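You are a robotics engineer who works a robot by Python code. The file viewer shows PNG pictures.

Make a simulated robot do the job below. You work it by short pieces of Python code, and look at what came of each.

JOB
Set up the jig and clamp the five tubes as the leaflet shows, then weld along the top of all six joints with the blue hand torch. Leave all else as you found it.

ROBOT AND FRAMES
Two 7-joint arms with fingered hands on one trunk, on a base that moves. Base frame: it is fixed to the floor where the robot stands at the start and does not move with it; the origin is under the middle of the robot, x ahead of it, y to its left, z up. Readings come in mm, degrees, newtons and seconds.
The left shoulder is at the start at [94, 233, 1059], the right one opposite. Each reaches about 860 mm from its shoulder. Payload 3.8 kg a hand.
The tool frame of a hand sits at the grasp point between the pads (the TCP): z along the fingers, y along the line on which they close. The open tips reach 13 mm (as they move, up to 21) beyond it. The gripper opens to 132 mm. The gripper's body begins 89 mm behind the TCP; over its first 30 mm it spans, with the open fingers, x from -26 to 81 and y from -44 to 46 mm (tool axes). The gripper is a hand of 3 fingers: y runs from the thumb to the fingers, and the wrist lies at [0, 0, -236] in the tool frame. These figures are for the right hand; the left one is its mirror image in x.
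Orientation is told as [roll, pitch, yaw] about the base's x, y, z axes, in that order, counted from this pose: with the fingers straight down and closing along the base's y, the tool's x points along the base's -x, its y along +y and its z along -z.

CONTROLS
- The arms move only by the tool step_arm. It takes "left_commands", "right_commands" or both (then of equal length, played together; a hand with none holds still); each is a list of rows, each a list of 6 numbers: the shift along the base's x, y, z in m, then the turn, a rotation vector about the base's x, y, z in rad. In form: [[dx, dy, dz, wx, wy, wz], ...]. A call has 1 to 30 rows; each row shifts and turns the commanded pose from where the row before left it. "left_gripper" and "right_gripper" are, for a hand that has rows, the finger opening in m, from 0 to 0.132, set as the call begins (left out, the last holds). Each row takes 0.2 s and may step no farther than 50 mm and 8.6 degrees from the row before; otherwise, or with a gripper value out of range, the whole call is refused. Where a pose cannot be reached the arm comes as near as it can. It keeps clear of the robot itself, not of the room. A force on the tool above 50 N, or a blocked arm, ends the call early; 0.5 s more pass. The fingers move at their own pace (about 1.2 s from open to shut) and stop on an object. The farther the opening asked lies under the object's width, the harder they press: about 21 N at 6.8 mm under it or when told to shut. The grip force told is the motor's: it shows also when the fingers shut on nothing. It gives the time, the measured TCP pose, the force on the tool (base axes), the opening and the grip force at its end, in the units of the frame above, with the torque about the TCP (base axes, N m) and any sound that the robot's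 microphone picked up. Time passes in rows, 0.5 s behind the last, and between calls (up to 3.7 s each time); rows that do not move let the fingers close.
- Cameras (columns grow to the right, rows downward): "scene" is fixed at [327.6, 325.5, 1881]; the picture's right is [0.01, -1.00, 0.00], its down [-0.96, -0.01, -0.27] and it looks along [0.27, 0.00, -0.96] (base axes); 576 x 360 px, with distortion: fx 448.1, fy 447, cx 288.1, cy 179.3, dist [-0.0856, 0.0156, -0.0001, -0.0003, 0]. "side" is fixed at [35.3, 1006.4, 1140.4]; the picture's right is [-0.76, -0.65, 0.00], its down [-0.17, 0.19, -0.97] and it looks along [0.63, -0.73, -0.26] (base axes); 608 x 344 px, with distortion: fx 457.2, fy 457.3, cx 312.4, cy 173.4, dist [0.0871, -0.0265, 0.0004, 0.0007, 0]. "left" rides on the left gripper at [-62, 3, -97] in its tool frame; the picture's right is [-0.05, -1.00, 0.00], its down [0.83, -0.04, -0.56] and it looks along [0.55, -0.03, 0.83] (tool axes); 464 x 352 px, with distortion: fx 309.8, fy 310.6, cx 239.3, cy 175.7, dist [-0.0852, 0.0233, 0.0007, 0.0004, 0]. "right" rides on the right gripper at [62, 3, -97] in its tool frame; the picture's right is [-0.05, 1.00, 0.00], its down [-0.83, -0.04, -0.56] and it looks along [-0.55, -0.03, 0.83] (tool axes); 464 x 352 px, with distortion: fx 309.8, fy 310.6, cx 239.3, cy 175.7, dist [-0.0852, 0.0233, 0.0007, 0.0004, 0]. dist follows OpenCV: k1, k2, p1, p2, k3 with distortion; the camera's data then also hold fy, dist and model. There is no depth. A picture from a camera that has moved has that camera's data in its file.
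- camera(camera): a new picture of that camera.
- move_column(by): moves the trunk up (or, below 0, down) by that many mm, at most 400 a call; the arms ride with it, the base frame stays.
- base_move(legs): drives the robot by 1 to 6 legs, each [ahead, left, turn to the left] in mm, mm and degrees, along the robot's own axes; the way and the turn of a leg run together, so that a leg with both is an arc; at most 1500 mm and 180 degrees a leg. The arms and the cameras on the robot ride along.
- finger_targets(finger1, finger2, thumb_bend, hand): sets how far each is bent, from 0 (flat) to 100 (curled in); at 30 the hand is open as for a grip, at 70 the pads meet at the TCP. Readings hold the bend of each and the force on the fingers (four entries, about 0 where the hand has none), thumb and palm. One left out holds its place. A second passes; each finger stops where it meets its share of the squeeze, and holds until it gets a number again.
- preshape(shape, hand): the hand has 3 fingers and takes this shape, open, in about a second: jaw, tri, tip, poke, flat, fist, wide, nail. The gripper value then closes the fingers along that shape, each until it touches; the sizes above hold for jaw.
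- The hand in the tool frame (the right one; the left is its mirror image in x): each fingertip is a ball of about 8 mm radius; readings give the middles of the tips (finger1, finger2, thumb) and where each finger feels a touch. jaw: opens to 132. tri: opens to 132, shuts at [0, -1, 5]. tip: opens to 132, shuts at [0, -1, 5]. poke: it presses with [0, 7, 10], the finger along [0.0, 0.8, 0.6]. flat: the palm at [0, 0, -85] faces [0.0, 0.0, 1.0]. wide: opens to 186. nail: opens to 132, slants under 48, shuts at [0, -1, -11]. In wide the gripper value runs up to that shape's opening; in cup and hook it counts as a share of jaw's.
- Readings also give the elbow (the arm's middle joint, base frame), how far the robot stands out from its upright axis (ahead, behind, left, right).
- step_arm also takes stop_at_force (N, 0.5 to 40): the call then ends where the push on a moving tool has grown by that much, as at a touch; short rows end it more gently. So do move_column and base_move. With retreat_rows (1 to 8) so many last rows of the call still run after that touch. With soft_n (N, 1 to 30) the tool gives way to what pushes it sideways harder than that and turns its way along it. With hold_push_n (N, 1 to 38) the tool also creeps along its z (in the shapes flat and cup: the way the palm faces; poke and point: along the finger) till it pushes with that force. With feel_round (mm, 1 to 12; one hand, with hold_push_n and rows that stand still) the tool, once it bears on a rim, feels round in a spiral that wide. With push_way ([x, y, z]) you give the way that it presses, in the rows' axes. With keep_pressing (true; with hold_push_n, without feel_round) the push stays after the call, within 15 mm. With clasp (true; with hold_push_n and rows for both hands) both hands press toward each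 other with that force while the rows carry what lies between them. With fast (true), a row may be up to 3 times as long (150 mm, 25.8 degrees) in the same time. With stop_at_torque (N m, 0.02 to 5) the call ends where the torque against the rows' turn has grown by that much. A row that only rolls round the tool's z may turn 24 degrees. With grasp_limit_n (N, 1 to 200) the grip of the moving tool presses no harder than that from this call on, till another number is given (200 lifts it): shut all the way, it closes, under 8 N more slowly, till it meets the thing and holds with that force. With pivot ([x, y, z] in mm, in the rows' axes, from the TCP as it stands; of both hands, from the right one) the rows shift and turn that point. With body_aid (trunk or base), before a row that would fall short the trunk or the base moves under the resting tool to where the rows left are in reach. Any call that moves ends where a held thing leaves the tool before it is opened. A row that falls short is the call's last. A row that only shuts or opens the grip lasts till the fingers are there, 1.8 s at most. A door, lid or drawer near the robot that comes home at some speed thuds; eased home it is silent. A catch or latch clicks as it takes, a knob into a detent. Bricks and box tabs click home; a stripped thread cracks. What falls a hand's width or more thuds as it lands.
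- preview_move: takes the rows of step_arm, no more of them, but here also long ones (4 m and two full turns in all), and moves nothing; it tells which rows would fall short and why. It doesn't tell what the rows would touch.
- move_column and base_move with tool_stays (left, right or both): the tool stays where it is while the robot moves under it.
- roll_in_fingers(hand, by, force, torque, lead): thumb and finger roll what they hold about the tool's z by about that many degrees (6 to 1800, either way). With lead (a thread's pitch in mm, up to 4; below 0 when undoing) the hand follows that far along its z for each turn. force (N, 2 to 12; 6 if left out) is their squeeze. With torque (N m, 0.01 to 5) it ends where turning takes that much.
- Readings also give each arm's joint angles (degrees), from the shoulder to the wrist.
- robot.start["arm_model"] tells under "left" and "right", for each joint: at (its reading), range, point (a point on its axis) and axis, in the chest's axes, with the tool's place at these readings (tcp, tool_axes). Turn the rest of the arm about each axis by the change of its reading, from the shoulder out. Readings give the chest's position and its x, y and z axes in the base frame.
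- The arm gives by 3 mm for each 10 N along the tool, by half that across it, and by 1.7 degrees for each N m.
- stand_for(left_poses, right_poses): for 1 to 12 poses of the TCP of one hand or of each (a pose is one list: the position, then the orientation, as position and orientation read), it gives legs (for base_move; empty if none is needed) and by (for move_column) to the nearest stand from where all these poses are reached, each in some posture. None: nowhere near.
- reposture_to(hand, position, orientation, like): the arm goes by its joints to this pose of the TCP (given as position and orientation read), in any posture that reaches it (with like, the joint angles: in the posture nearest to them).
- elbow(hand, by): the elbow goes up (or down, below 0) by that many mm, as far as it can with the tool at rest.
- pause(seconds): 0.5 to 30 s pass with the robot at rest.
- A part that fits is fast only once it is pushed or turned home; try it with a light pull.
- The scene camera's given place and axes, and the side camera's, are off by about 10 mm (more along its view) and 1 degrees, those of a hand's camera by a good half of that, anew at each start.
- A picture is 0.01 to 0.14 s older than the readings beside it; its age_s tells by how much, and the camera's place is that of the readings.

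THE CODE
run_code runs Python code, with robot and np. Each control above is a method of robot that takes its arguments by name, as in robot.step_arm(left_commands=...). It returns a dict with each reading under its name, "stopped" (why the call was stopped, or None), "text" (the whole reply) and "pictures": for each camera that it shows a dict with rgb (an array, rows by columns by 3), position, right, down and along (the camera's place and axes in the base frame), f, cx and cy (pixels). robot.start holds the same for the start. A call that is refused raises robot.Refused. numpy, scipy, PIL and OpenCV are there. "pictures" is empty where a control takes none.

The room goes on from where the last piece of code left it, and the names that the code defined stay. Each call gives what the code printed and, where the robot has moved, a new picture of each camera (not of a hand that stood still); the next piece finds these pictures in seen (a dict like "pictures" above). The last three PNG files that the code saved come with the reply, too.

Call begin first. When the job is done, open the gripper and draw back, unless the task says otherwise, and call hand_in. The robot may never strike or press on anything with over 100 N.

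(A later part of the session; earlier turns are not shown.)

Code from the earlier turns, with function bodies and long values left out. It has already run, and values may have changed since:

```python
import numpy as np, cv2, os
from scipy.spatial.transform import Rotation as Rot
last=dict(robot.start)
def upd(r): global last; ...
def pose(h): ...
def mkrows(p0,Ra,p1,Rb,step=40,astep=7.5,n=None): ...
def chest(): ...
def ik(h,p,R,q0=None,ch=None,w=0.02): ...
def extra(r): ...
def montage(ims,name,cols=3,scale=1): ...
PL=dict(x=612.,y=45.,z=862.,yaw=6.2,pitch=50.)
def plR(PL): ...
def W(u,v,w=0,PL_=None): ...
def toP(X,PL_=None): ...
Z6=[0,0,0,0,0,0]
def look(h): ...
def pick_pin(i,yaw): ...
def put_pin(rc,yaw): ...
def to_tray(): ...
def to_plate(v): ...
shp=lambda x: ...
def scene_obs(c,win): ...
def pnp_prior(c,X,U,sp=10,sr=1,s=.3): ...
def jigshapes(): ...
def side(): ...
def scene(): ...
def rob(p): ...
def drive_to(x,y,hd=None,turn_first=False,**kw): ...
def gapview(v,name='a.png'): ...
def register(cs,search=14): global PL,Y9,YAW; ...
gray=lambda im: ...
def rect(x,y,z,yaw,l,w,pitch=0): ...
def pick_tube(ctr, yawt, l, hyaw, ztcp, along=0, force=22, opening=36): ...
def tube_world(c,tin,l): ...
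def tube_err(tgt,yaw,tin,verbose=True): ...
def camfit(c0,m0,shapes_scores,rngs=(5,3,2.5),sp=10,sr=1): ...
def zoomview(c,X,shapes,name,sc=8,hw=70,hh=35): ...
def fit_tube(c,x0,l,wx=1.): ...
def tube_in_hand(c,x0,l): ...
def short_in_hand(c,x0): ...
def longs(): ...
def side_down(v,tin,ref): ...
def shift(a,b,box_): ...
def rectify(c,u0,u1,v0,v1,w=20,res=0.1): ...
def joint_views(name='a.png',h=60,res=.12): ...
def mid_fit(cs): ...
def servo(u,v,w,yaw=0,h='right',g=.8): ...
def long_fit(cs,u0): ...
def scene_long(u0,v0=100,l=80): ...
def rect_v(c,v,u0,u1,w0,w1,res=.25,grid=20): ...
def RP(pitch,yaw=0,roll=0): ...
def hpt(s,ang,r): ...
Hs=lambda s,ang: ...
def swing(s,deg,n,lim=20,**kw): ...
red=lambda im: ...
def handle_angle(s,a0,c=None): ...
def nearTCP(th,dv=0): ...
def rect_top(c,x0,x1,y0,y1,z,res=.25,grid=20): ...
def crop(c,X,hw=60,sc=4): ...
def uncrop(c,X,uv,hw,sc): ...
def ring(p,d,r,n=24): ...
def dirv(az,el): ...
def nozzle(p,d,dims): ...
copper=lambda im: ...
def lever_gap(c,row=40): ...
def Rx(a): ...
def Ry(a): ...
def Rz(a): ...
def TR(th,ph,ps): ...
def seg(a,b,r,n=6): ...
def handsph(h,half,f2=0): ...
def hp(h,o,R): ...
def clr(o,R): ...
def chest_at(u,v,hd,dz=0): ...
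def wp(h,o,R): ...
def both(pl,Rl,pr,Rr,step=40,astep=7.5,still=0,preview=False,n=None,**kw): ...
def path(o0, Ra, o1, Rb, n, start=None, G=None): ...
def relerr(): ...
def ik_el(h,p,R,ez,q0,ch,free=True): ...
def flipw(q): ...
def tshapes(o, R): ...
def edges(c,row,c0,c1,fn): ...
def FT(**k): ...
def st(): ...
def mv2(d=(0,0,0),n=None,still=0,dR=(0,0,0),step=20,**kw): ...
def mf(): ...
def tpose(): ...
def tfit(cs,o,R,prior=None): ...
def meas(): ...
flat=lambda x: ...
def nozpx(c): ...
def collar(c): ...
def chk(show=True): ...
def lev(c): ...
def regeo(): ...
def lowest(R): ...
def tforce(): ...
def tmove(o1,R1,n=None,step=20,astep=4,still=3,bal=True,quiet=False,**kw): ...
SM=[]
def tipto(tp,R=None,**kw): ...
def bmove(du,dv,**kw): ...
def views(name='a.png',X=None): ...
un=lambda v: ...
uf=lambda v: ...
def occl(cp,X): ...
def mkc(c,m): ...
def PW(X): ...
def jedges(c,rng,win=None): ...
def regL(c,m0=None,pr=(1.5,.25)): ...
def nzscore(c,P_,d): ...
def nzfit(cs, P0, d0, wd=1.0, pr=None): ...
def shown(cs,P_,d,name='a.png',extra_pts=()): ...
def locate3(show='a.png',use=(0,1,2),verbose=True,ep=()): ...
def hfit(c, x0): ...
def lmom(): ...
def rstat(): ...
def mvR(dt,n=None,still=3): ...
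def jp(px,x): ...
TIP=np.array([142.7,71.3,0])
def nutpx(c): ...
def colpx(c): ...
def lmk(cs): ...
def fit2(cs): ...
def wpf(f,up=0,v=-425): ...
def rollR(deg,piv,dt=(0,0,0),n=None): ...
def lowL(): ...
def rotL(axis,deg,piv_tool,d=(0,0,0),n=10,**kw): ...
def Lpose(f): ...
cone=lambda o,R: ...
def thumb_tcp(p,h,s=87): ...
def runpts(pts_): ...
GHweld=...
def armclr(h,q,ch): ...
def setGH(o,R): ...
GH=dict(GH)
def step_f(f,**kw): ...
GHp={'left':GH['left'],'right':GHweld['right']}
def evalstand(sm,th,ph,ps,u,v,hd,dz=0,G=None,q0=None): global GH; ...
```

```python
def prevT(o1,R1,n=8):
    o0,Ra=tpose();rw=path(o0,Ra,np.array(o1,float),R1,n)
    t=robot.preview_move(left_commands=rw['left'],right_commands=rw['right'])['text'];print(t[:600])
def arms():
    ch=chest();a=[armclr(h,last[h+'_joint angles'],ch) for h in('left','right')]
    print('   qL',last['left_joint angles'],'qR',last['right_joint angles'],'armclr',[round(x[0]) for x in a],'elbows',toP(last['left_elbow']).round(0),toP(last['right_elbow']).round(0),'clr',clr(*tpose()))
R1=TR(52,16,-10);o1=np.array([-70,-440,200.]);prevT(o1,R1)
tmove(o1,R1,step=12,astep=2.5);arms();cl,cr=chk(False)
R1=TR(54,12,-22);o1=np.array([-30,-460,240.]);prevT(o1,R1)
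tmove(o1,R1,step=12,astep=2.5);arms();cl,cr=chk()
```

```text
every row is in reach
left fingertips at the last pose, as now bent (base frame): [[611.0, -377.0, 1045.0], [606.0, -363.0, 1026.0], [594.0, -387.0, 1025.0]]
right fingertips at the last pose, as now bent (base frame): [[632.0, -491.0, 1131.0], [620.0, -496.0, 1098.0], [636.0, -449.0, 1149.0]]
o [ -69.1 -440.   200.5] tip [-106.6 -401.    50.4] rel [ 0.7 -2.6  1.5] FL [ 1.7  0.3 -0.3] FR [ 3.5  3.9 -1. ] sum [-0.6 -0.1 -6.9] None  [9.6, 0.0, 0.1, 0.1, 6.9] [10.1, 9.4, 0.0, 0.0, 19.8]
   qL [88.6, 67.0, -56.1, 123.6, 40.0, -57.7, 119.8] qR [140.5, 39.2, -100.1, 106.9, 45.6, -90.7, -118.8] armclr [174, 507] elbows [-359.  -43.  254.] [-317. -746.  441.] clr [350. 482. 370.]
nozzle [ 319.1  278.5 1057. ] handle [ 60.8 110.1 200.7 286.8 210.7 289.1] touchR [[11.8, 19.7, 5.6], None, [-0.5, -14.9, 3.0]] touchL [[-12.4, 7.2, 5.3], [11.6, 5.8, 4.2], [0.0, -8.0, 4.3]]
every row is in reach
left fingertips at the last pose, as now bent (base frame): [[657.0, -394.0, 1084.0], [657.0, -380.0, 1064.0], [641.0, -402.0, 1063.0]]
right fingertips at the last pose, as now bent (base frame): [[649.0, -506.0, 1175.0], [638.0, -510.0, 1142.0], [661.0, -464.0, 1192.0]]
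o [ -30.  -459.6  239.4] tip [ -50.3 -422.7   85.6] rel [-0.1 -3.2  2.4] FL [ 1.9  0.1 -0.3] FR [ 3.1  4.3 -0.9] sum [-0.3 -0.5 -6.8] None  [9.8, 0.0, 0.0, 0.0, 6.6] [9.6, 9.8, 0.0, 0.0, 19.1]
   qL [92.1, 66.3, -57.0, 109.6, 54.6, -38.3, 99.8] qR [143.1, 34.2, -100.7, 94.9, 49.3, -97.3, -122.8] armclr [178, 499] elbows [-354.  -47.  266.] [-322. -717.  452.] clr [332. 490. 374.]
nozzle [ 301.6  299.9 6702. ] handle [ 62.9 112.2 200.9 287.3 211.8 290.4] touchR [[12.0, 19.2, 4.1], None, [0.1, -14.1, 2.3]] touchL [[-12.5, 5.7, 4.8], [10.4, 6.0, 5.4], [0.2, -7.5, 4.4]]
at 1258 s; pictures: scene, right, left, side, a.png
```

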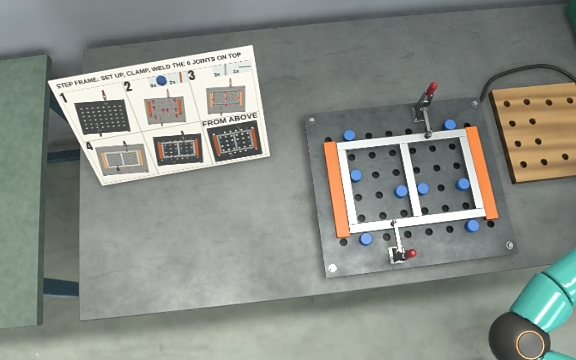

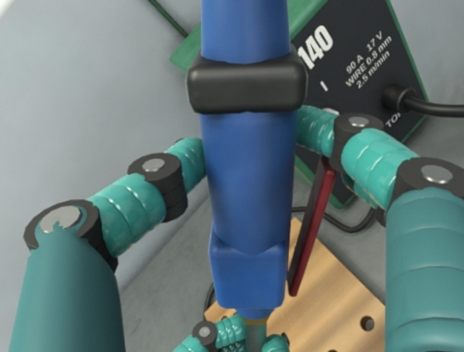

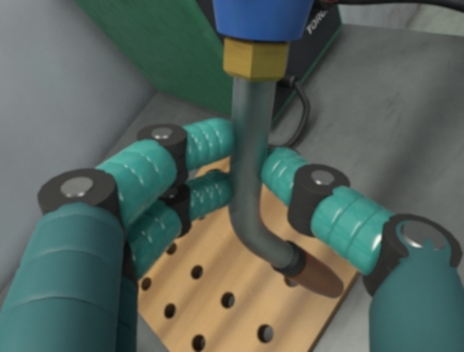

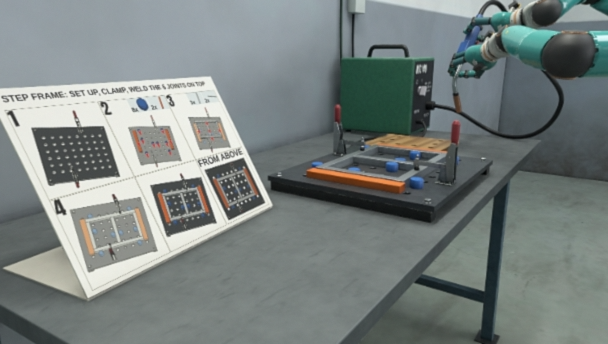

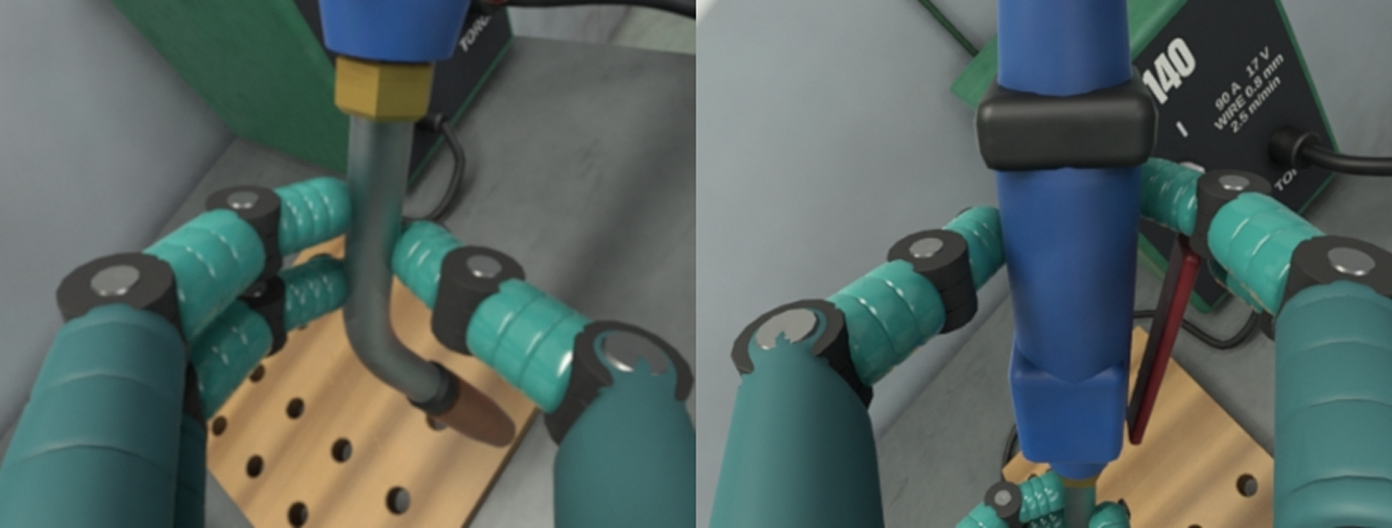

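```python
def bpose():
    X,Y,H=last['robot x, y, heading'];b=toP([X,Y,0]);return np.array([b[0],b[1],H-PL['yaw']])
def simbase(u,v,hd,n=8):
    b0=bpose();o,R=tpose();res=[]
    for k in range(1,n+1):
        b=b0+(np.array([u,v,hd])-b0)*k/n;Q=Rz(b[2]-b0[2]);o2=Q@(o-[b0[0],b0[1],0])+[b[0],b[1],0];ch=chest_at(*b)
        res.append([*clr(o2,Q@R),*[armclr(h,last[h+'_joint angles'],ch)[0] for h in('left','right')]])
    print('min clr L,R,torch,armL,armR',np.min(res,0).round(0),'tip end',(o2+Q@R@TIP).round(1));return np.min(res)
def bgo(u,v,hd,**kw):
    b0=bpose();d=Rz(-b0[2])@np.array([u-b0[0],v-b0[1],0]);dh=hd-b0[2];legs=[]
    if np.hypot(*d[:2])>1: legs.append([float(d[0]),float(d[1]),0.])
    if abs(dh)>.3: legs.append([0.,0.,float(dh)])
    r=upd(robot.base_move(legs=legs,**kw));s=r['stopped'];e=extra(r)
    upd(robot.pause(seconds=.6));o_,R_=tpose();fl,fr=tforce()
    print('base',bpose().round(1),s,e,'tip',(o_+R_@TIP).round(1),'FL',fl.round(1),'FR',fr.round(1),'sum',sum(mf()).round(1),last['right_finger forces'][:5],last['left_finger forces'][:5]);return r
print(bpose())
simbase(-650,-200,0.4);simbase(-600,0,-10);simbase(-519,144,-20)
bgo(-660,-250,0.4);cl,cr=chk()
```

```text
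[-671.579 -499.682    0.385]
min clr L,R,torch,armL,armR [115. 246. 127.  77. 247.] tip end [ -28.7 -122.9   85.6]
min clr L,R,torch,armL,armR [119. 182.  67.  74. 187.] tip end [ 25.  -36.3  85.6]
min clr L,R,torch,armL,armR [ 79. 183.  26.  69. 191.] tip end [90.2 -0.3 85.6]
base [-660.8 -245.4    0.4] None  tip [ -39.2 -174.    85.8] FL [ 3.1 -0.4 -0.2] FR [ 2.8  4.9 -1.2] sum [-0.1 -0.1 -7.6] [10.0, 0.0, 0.1, 0.0, 6.6] [9.2, 9.9, 0.1, 0.0, 19.2]
nozzle [ 332.6  296.5 2907. ] handle [ 62.7 112.1 202.6 289.4 211.9 289.7] touchR [[11.3, 20.1, 5.0], None, [-0.2, -13.9, 2.6]] touchL [[-12.0, 5.3, 4.5], [11.0, 6.2, 5.3], [-0.5, -7.2, 3.4]]
at 1262 s; pictures: scene, right, left, side, a.png
```

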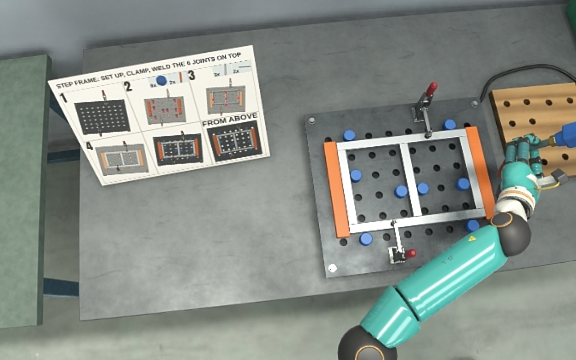

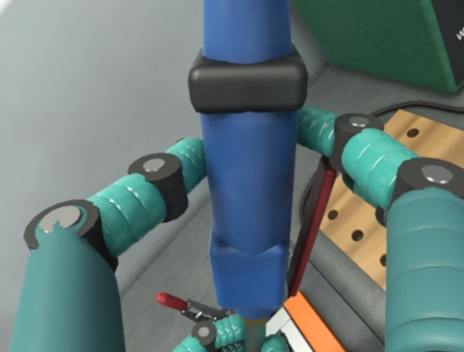

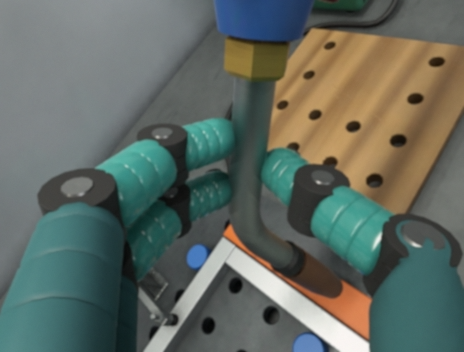

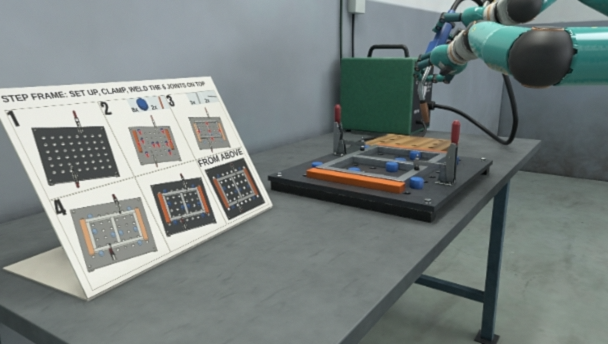

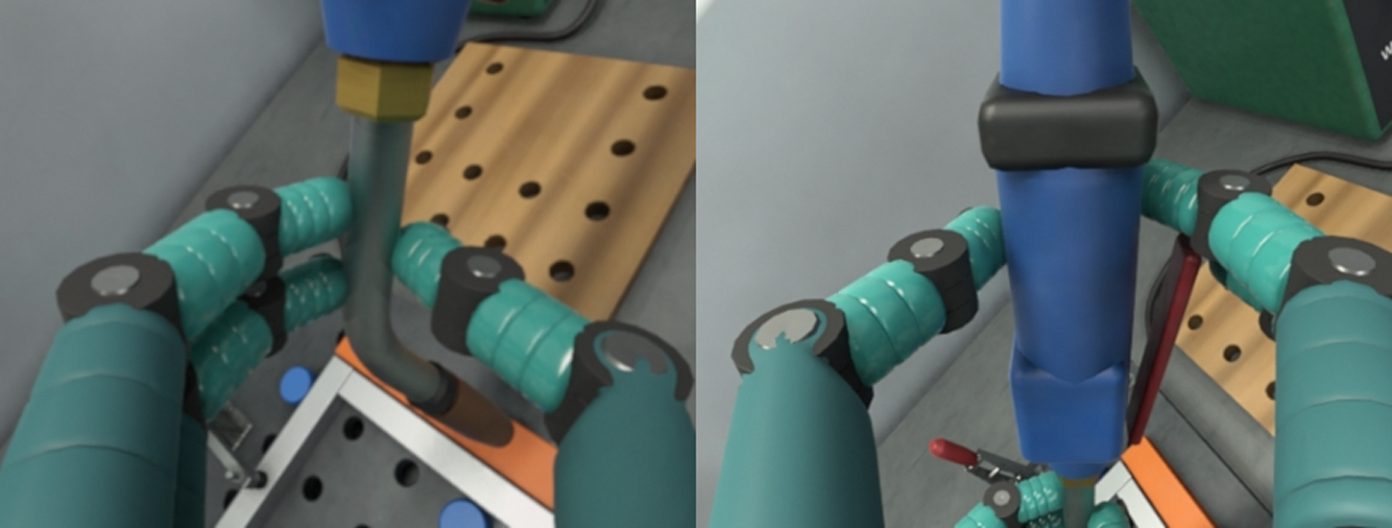

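```python
simbase(-620,-20,0.4)
bgo(-620,-20,-10);cl,cr=chk(False)
simbase(-570,160,-10)
print(lmom(),last['right_moment'],last['left_moment'])
```

```text
min clr L,R,torch,armL,armR [103. 172.  95.  78. 166.] tip end [ 1.6 51.5 85.8]
base [-615.2  -21.1   -9.9] None  tip [  5.8 -59.8  86.1] FL [3.5 0.  0.3] FR [ 2.1  4.3 -1.5] sum [-0.4 -0.  -7.1] [10.0, 0.0, 0.1, 0.1, 6.6] [8.9, 10.1, 0.0, 0.1, 19.3]
nozzle [317.4 273.9 657. ] handle [ 62.6 112.1 203.3 290.  211.9 289.9] touchR [[11.1, 19.7, 5.0], None, [0.8, -13.9, 2.9]] touchL [[-11.9, 6.6, 5.6], [10.7, 6.2, 4.4], [-0.6, -7.7, 3.9]]
min clr L,R,torch,armL,armR [125. 171.  78. 110. 168.] tip end [ 50.9 120.3  86.1]
[0.02 0.01 0.03] [0.12, -0.01, -0.09] [0.03, 0.0, -0.02]
at 1266 s; pictures: scene, right, left, side
```

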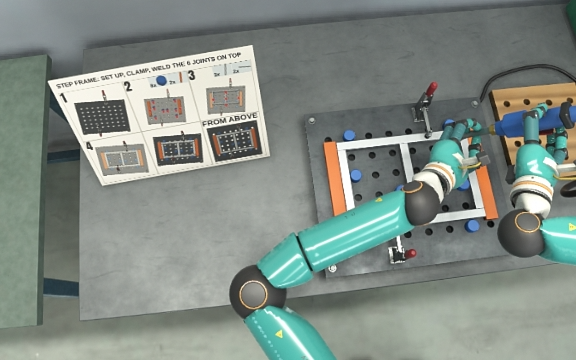

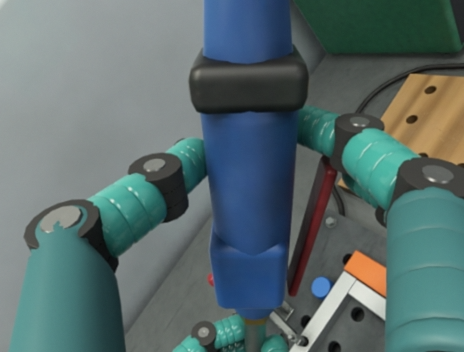

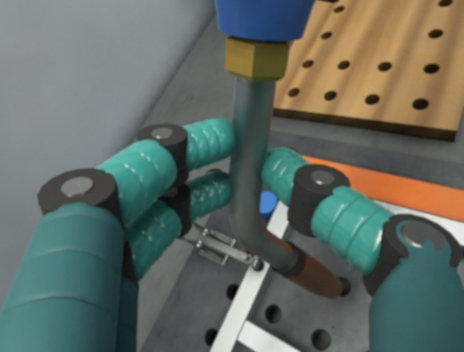

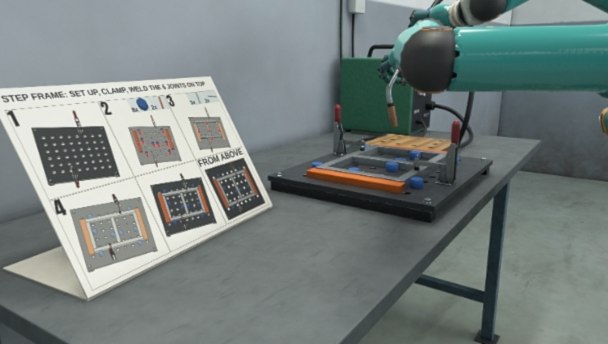

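```python
def twist(n=6):
    T=[]
    for i in range(n):
        upd(robot.pause(seconds=.5));o,R=tpose();a=plR(PL)@R[:,0];ow=W(*o);t=[]
        for h in('left','right'):
            t.append((np.array(last[h+'_moment'])+np.cross((pose(h)[0]-ow)/1000,last[h+'_mean force']))@a)
        T.append(t)
    T=np.array(T);print('twist L,R',T.mean(0).round(3),'sum',T.sum(1).mean().round(3),'+-',(T.sum(1).std()/n**.5).round(3));return T.mean(0)
bgo(-570,160,-20);arms();twist();cl,cr=chk()
```

```text
base [-573.7  160.2  -20. ] None  tip [35.2 13.6 85.7] FL [2.9 0.2 0.3] FR [ 2.6  4.5 -2.4] sum [ 0.2 -0.8 -7.4] [10.0, 0.0, 0.1, 0.0, 6.3] [8.6, 10.1, 0.0, 0.1, 19.3]
   qL [92.1, 66.4, -56.9, 109.7, 54.5, -38.4, 99.9] qR [142.8, 34.6, -100.6, 95.1, 49.2, -97.2, -122.3] armclr [156, 170] elbows [-117.  473.  267.] [-325. -166.  450.] clr [125. 171.  85.]
twist L,R [0.021 0.061] sum 0.082 +- 0.004
nozzle [315.9 277.3 563. ] handle [ 61.8 111.3 204.7 291.3 212.5 290.8] touchR [[11.8, 19.8, 4.9], None, [0.4, -13.9, 2.4]] touchL [[-11.5, 5.8, 4.9], [11.4, 5.3, 5.6], [-0.1, -8.5, 4.0]]
at 1273 s; pictures: scene, right, left, side, a.png
```

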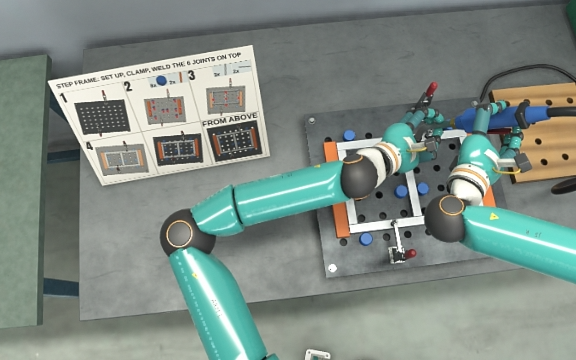

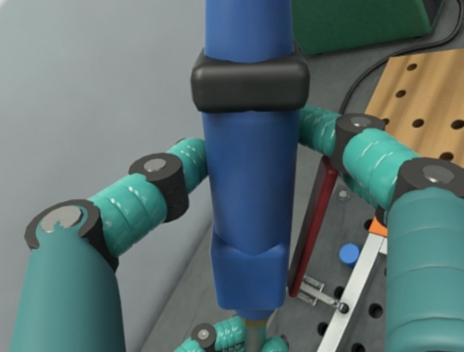

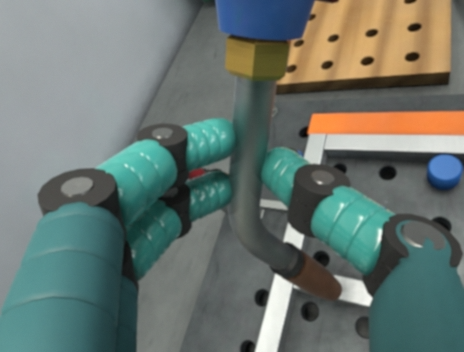

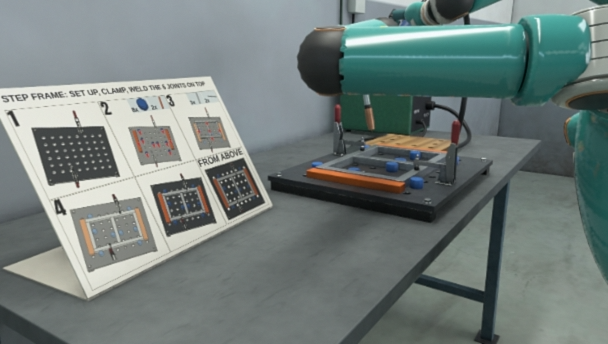

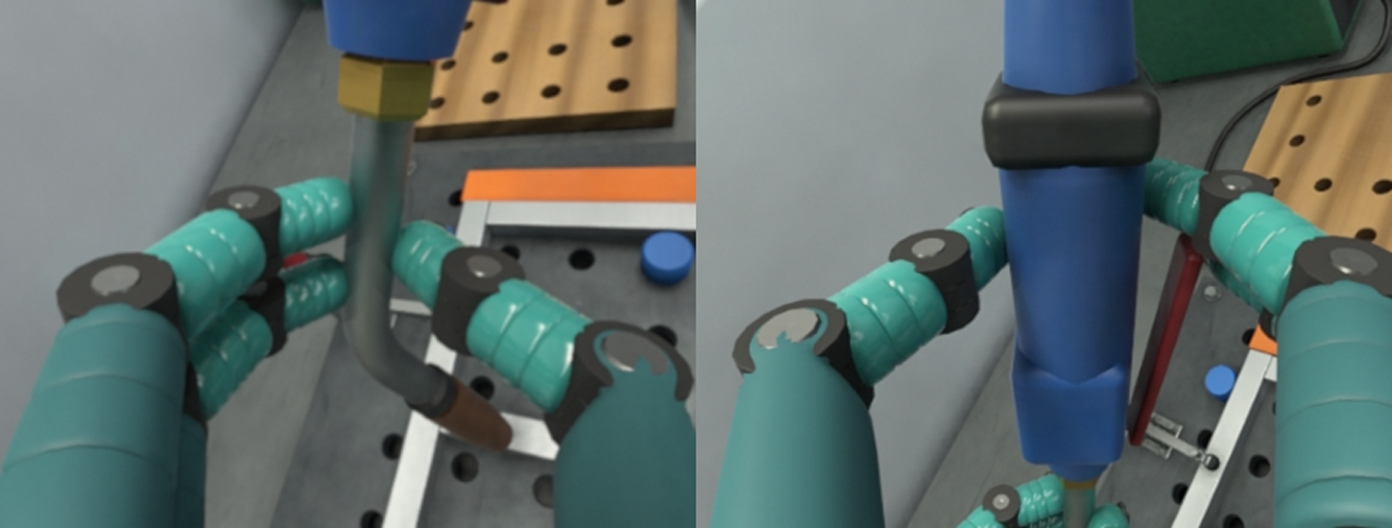

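```python
simbase(-560,270,-20);
bgo(-560,270,-29)
o,R=tpose();print(o,R@TIP)
R1=TR(54,6,-51);tp=np.array([20,55,50.]);o1=tp-R1@TIP;print(clr(o1,R1));prevT(o1,R1)
tmove(o1,R1,step=8,astep=1.5);arms();twist();cl,cr=chk()
```

```text
min clr L,R,torch,armL,armR [130. 172.  94. 162. 169.] tip end [ 48.9 123.5  85.6]
base [-555.3  267.8  -28.8] None  tip [19.3 31.8 85.2] FL [3.  0.7 0.4] FR [ 3.2  4.4 -2.6] sum [ 0.1 -0.5 -8.3] [10.3, 0.1, 0.0, 0.0, 6.2] [8.2, 11.3, 0.0, 0.1, 20.5]
[ 17.863 -11.714 238.653] [   1.406   43.518 -153.464]
[ 99. 126. 105.]
every row is in reach
left fingertips at the last pose, as now bent (base frame): [[646.0, 86.0, 1051.0], [654.0, 97.0, 1032.0], [629.0, 85.0, 1029.0]]
right fingertips at the last pose, as now bent (base frame): [[578.0, -2.0, 1143.0], [570.0, -2.0, 1110.0], [608.0, 30.0, 1161.0]]
o [ 10.5  26.2 206.6] tip [21.1 56.  50.2] rel [ 1.2 -0.4 -2.3] FL [3.7 0.2 1.1] FR [ 2.4  4.4 -2.6] sum [ 0.4 -0.6 -7.8] None  [10.5, 0.0, 0.1, 0.1, 6.3] [8.9, 11.1, 0.0, 0.0, 20.6]
   qL [78.1, 70.3, -51.0, 117.4, 38.2, -32.7, 107.4] qR [141.6, 27.1, -102.9, 98.3, 45.2, -105.0, -114.0] armclr [157, 122] elbows [-75. 547. 229.] [-340.  -64.  434.] clr [100. 126. 106.]
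twist L,R [0.009 0.078] sum 0.087 +- 0.012
nozzle [314.4 276.9 448. ] handle [ 60.8 110.5 205.9 292.2 211.8 290.5] touchR [[12.3, 20.0, 5.1], None, [0.9, -13.5, 3.2]] touchL [[-11.7, 6.6, 4.5], [11.6, 5.6, 5.8], [-0.2, -8.2, 3.8]]
at 1281 s; pictures: scene, right, left, side, a.png
```

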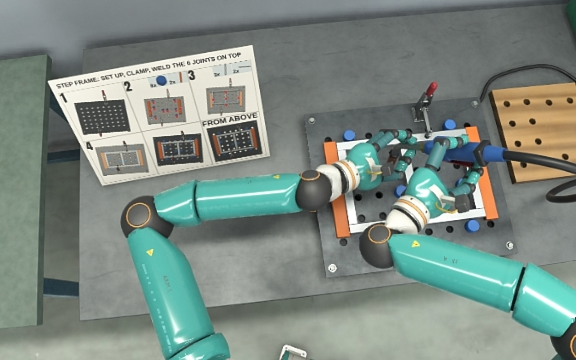

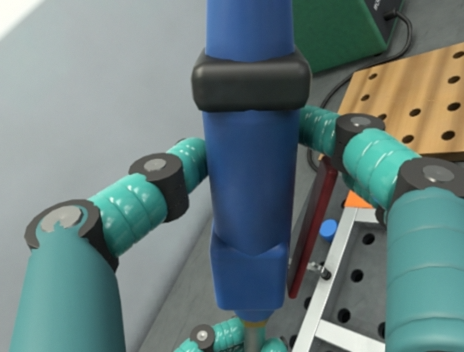

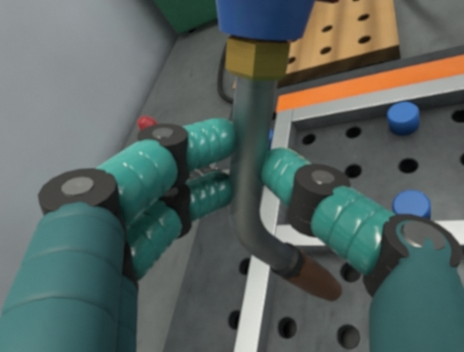

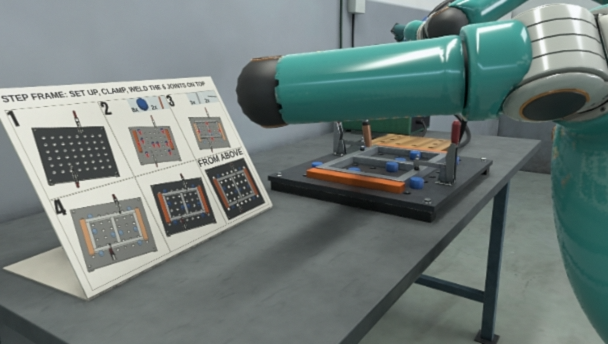

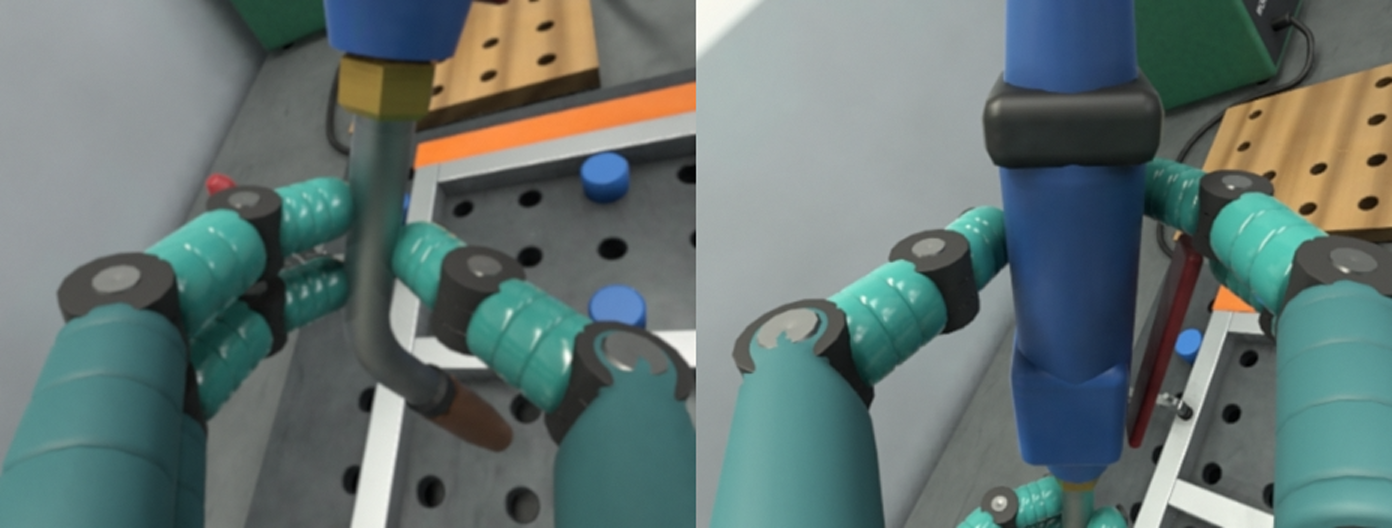

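```python
def rollL(deg,n=None):
    p,R=pose('left');ax=R[:,0];n=n or max(1,int(abs(deg)/1.));c=p+R@np.array([0,-.5,3.])
    rows=[];pv,Rv=p,R
    for k in range(1,n+1):
        Qk=Rot.from_rotvec(ax*np.radians(deg*k/n)).as_matrix();pn=c+Qk@(p-c);Rn=Qk@R
        rows+=mkrows(pv,Rv,pn,Rn,n=1);pv,Rv=pn,Rn
    r=upd(robot.step_arm(left_commands=rows+[Z6]*3,right_commands=[Z6]*(n+3)))
    if r['stopped'] or extra(r): print('!!',r['stopped'],extra(r))
    GH['left']=(GH['left'][0],Rx(deg)@GH['left'][1]);rstat();return r
c0=look('left')
rollL(-2);twist(8);c1=look('left')
rollL(-2);twist(8);c2=look('left')
montage([c['rgb'][200:330,220:380] for c in(c0,c1,c2)],'a.png',3,3)
print(relerr())
```

```text
FL [4.1 0.5 1.1] FR [ 1.7  4.3 -2.4] ML(tool) [0.04 0.03 0.07] ff [10.8, 0.1, 0.0, 0.0, 6.3] [8.5, 11.2, 0.0, 0.0, 20.7] gapL 9.7 touch [[11.8, 19.6, 5.4], None, [-0.9, -14.2, 2.6]]
twist L,R [0.02  0.036] sum 0.055 +- 0.011
FL [3.5 0.1 0.8] FR [ 1.9  4.5 -2.6] ML(tool) [0.07 0.04 0.05] ff [10.8, 0.1, 0.0, 0.1, 6.3] [9.1, 10.9, 0.0, 0.0, 21.1] gapL 9.9 touch [[12.2, 20.0, 5.6], None, [0.0, -12.7, 3.1]]
twist L,R [0.057 0.02 ] sum 0.077 +- 0.011
(array([ 1.1,  0.9, -1.2]), array([-0.5 , -0.42, -0.73]))
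at 1292 s; pictures: scene, left, side, a.png
```

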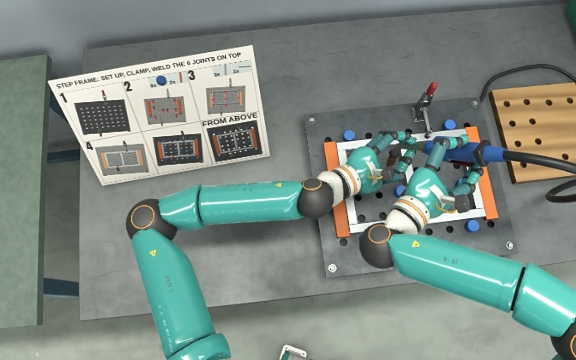

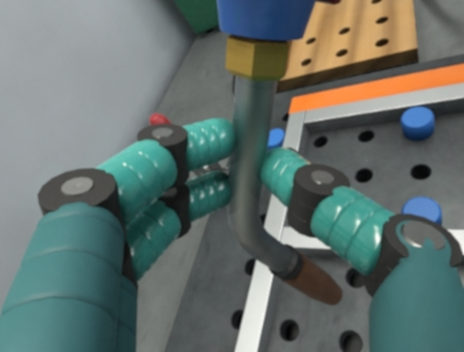

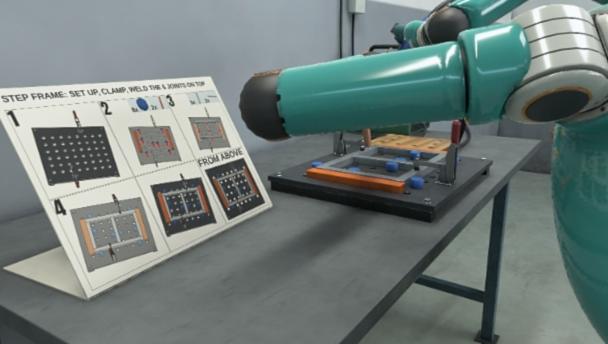

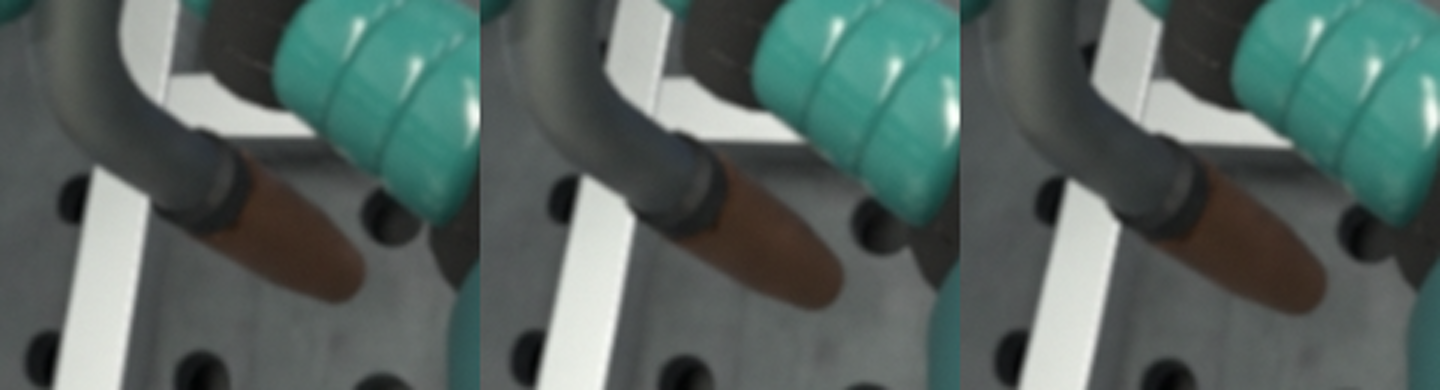

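```python
R1=TR(54,-1,-51);tp=np.array([15,60,45.]);o1=tp-R1@TIP;print(clr(o1,R1));prevT(o1,R1)
tmove(o1,R1,step=8,astep=1.5);arms();twist(4);rstat()
cl,cr=chk(False)
```

```text
[ 82. 102.  99.]
every row is in reach
left fingertips at the last pose, as now bent (base frame): [[628.0, 103.0, 1049.0], [638.0, 113.0, 1029.0], [614.0, 99.0, 1025.0]]
right fingertips at the last pose, as now bent (base frame): [[551.0, 21.0, 1141.0], [547.0, 18.0, 1107.0], [580.0, 55.0, 1158.0]]
o [ -7.5  46.2 202.2] tip [14.8 60.5 44.9] rel [ 0.9 -0.5  0.4] FL [ 3.9 -0.2  1.3] FR [ 2.   5.  -2.1] sum [ 0.3 -0.9 -7.6] None  [11.1, 0.0, 0.0, 0.0, 6.0] [9.3, 10.8, 0.0, 0.1, 20.7]
   qL [63.0, 66.3, -40.8, 124.3, 15.1, -35.2, 116.4] qR [148.9, 20.0, -112.2, 102.4, 50.3, -107.4, -102.5] armclr [140, 106] elbows [-96. 568. 172.] [-340.  -12.  458.] clr [ 82. 102.  99.]
twist L,R [0.033 0.053] sum 0.085 +- 0.015
FL [4.4 0.5 1.2] FR [ 2.1  4.9 -2.1] ML(tool) [0.04 0.01 0.05] ff [11.1, 0.1, 0.1, 0.0, 6.0] [9.3, 10.7, 0.0, 0.0, 20.8] gapL 9.9 touch [[12.8, 20.4, 6.1], None, [0.0, -12.9, 2.8]]
nozzle [311.5 275.4 396. ] handle [ 61.2 111.3 208.1 294.3 211.8 290.6] touchR [[12.8, 20.4, 6.1], None, [0.0, -12.9, 2.8]] touchL [[-12.1, 6.7, 4.8], [12.2, 5.9, 5.9], [0.5, -8.4, 3.8]]
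at 1295 s; pictures: scene, right, left, side
```

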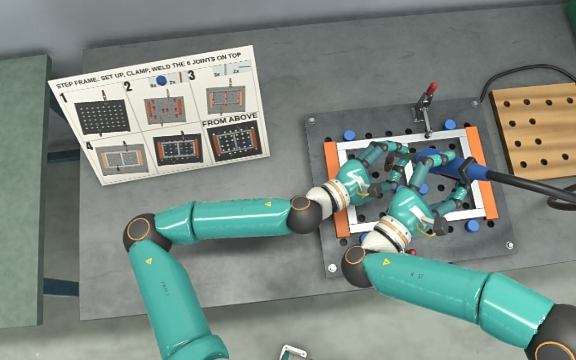

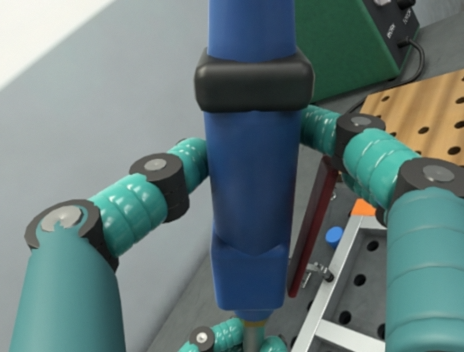

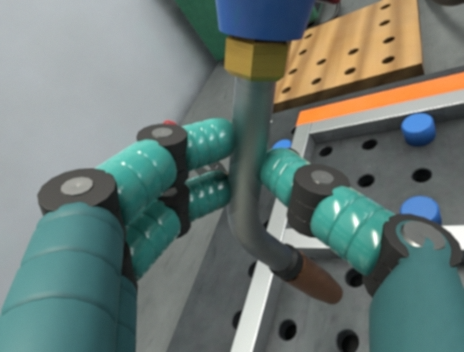

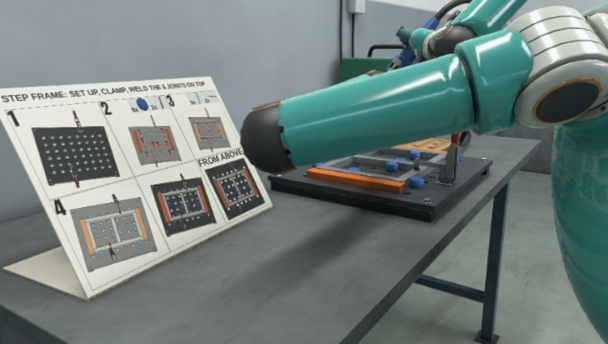

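```python
FT(finger2=38);upd(robot.pause(seconds=.5));rstat();st()
cl,cr=chk()
x,e,n,im=hfit(cr,[4,-4,0,0]);print(x,e,n)
```

```text
t 1296.5 bend [58.0, 38.0, 63.0] ff [7.1, 0.0, 0.0, 0.0, 2.5, 0.1] tips [[11.8, 26.9, 6.4], [-12.2, 60.8, 4.5], [-0.5, -19.8, 4.5]] 
   FR [-1.1, -3.1, -5.0] [0.09, -0.09, -0.01] FL [0.2, 2.6, -2.4] [0.09, -0.05, -0.02] gapL 9.6 20.9 [8.6, 11.0, 0.0, 0.0, 20.7, 0.0]
FL [4.2 0.4 1.7] FR [ 2.2  5.  -1.8] ML(tool) [0.09 0.06 0.09] ff [5.4, 0.1, 0.0, 0.0, 0.0] [8.6, 11.2, 0.0, 0.0, 20.6] gapL 9.2 touch [[11.9, 23.0, 7.4], None, None]
t 1297.0 bend [57.0, 38.0, 61.0] ff [5.4, 0.1, 0.0, 0.0, 0.0, 0.0] tips [[11.6, 29.8, 6.5], [-12.2, 60.8, 4.5], [-0.5, -21.6, 4.4]] 
   FR [-0.7, -3.5, -4.7] [0.11, -0.08, 0.05] FL [1.6, 2.6, -3.7] [0.13, -0.01, -0.05] gapL 9.2 20.9 [8.6, 11.2, 0.0, 0.0, 20.6, 0.0]
nozzle [312.4 278.9 211. ] handle [ 56.2 106.  218.4 302.8 214.9 292.7] touchR [[11.9, 23.0, 7.4], None, None] touchL [[-10.9, 7.2, 4.9], [11.8, 6.8, 5.5], [0.4, -7.2, 4.0]]
[ 5.757  2.143  4.399 -6.442] 0.37939967260353913 106
at 1297 s; pictures: scene, right, side, a.png
```

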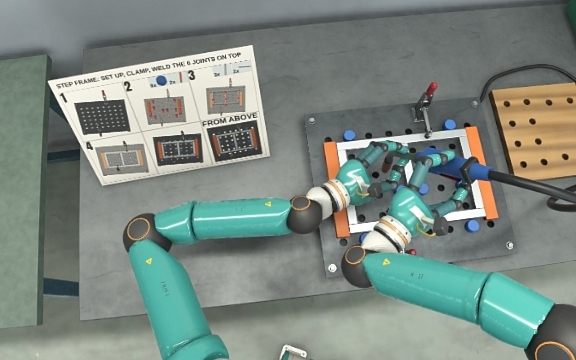

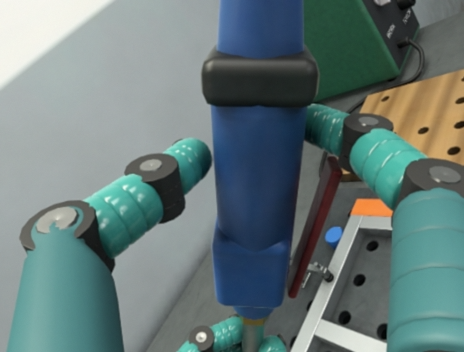

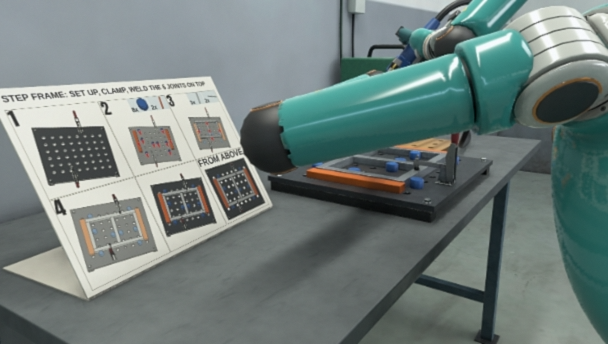

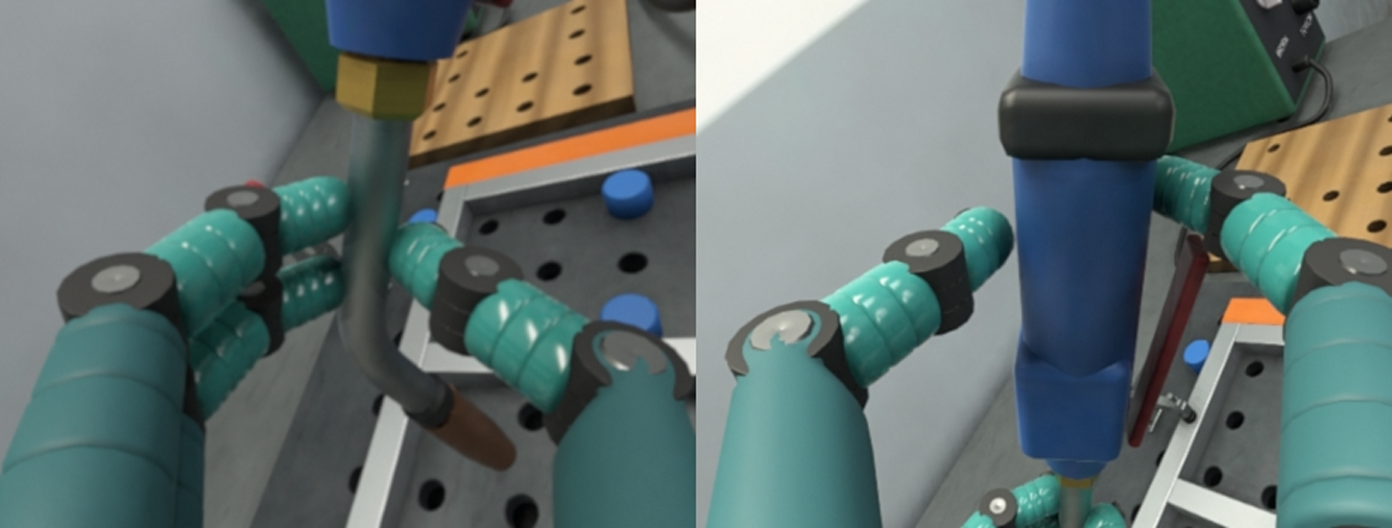

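```python
FT(thumb_bend=67);upd(robot.pause(seconds=.5));rstat();st()
cl,cr=chk()
x,e,n,im=hfit(cr,[6,-2,0,0]);print(x,e,n)
```

```text
t 1298.3 bend [51.0, 38.0, 66.0] ff [5.0, 0.0, 0.0, 0.0, 0.4, 0.1] tips [[11.3, 37.8, 8.4], [-12.2, 60.8, 4.5], [0.5, -12.6, 2.5]] 
   FR [0.7, -1.8, -0.1] [0.11, -0.08, 0.03] FL [0.8, 1.0, -3.7] [0.18, -0.04, -0.05] gapL 9.1 20.9 [7.7, 11.9, 0.0, 0.0, 21.6, 0.0]
FL [3.  0.6 1.4] FR [ 2.5  3.7 -1.6] ML(tool) [0.13 0.08 0.15] ff [4.6, 0.0, 0.0, 0.0, 0.0] [7.6, 12.0, 0.1, 0.1, 21.6] gapL 9.1 touch [[11.4, 32.9, 6.2], None, None]
t 1298.8 bend [51.0, 38.0, 67.0] ff [4.6, 0.0, 0.0, 0.0, 0.0, 0.0] tips [[12.6, 39.5, 7.4], [-12.2, 60.8, 4.5], [-0.1, -14.2, 4.8]] 
   FR [-1.4, -2.3, -3.5] [0.1, -0.11, 0.07] FL [-0.8, 1.4, -2.5] [0.19, -0.04, -0.08] gapL 9.1 20.7 [7.6, 12.0, 0.1, 0.1, 21.6, 0.0]
nozzle [309.  295.1 738. ] handle [ 45.4  98.  197.6 297.7 190.6 281.8] touchR [[11.4, 32.9, 6.2], None, None] touchL [[-11.0, 5.8, 5.2], [12.4, 8.3, 5.4], [0.2, -6.6, 4.1]]
[12.191 -3.199  9.616 -0.103] 0.5612870556593959 55
at 1299 s; pictures: scene, side, a.png
```

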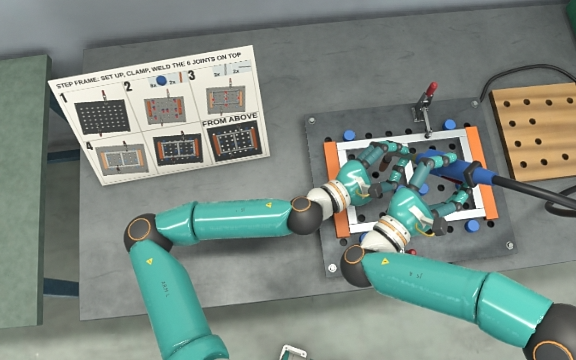

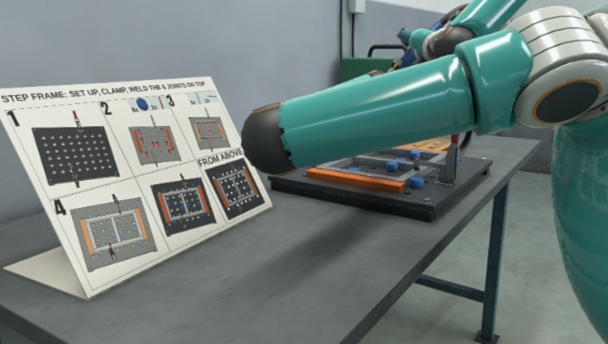

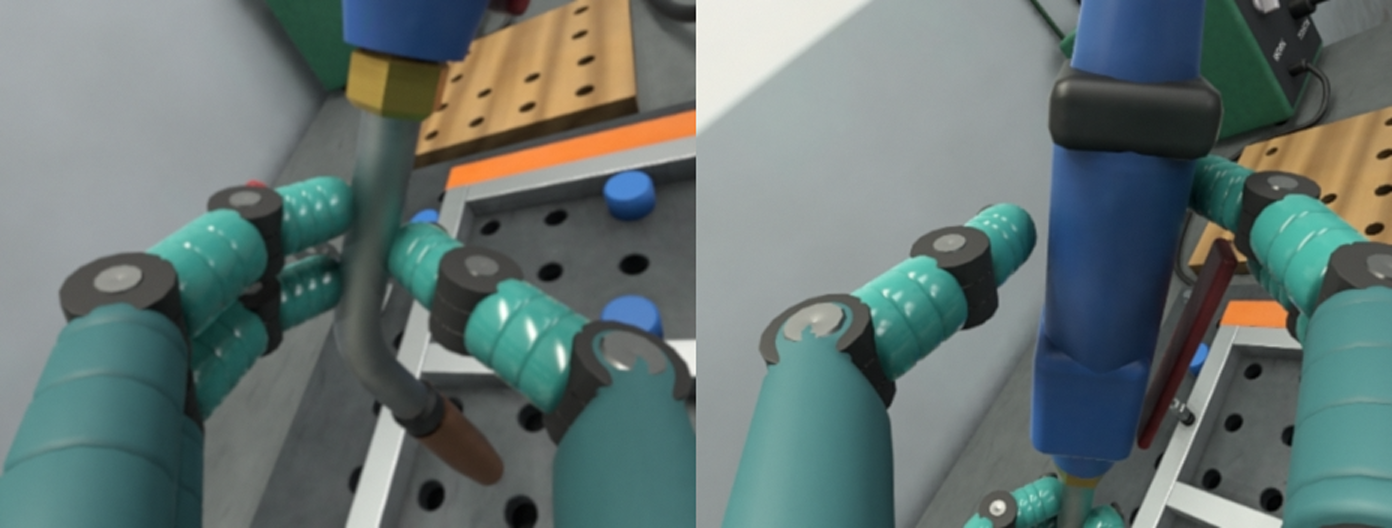

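```python
FT(finger1=63);upd(robot.pause(seconds=.5));rstat();st()
cl,cr=chk()
x,e,n,im=hfit(cr,[7,0,3,0]);print(x,e,n)
```

```text
t 1300.0 bend [53.0, 38.0, 66.0] ff [6.1, 0.0, 0.1, 0.0, 1.0, 0.1] tips [[12.1, 34.8, 7.7], [-12.2, 60.8, 4.5], [-0.3, -13.9, 4.4]] 
   FR [-0.2, -2.5, -0.3] [0.12, -0.12, 0.01] FL [-0.1, 3.2, -3.5] [0.09, -0.02, -0.02] gapL 9.1 20.6 [8.7, 11.0, 0.1, 0.1, 21.1, 0.0]
FL [3.6 0.4 1.3] FR [-1.3  2.1 -1.8] ML(tool) [0.05 0.07 0.08] ff [6.2, 0.1, 0.0, 0.0, 1.0] [8.8, 11.1, 0.1, 0.1, 21.0] gapL 9.1 touch [[13.1, 30.1, 7.8], None, [-1.2, -6.7, 3.7]]
t 1300.6 bend [53.0, 38.0, 66.0] ff [6.2, 0.1, 0.0, 0.0, 1.0, 0.0] tips [[12.1, 34.8, 7.7], [-12.2, 60.8, 4.5], [-0.3, -13.9, 4.4]] 
   FR [-1.5, -3.4, 0.0] [0.11, -0.1, 0.04] FL [0.9, 2.5, -2.9] [0.11, -0.02, -0.01] gapL 9.1 20.9 [8.8, 11.1, 0.1, 0.1, 21.0, 0.1]
nozzle [308.4 293.1 573. ] handle [ 50.1 102.1 184.  284.8 223.4 294.4] touchR [[13.1, 30.1, 7.8], None, [-1.2, -6.7, 3.7]] touchL [[-10.2, 7.0, 5.8], [11.4, 7.3, 4.9], [-0.6, -6.5, 4.1]]
[ 11.403   3.412   8.854 -12.319] 0.3102837128190372 88
at 1301 s; pictures: scene, right, side, a.png
```

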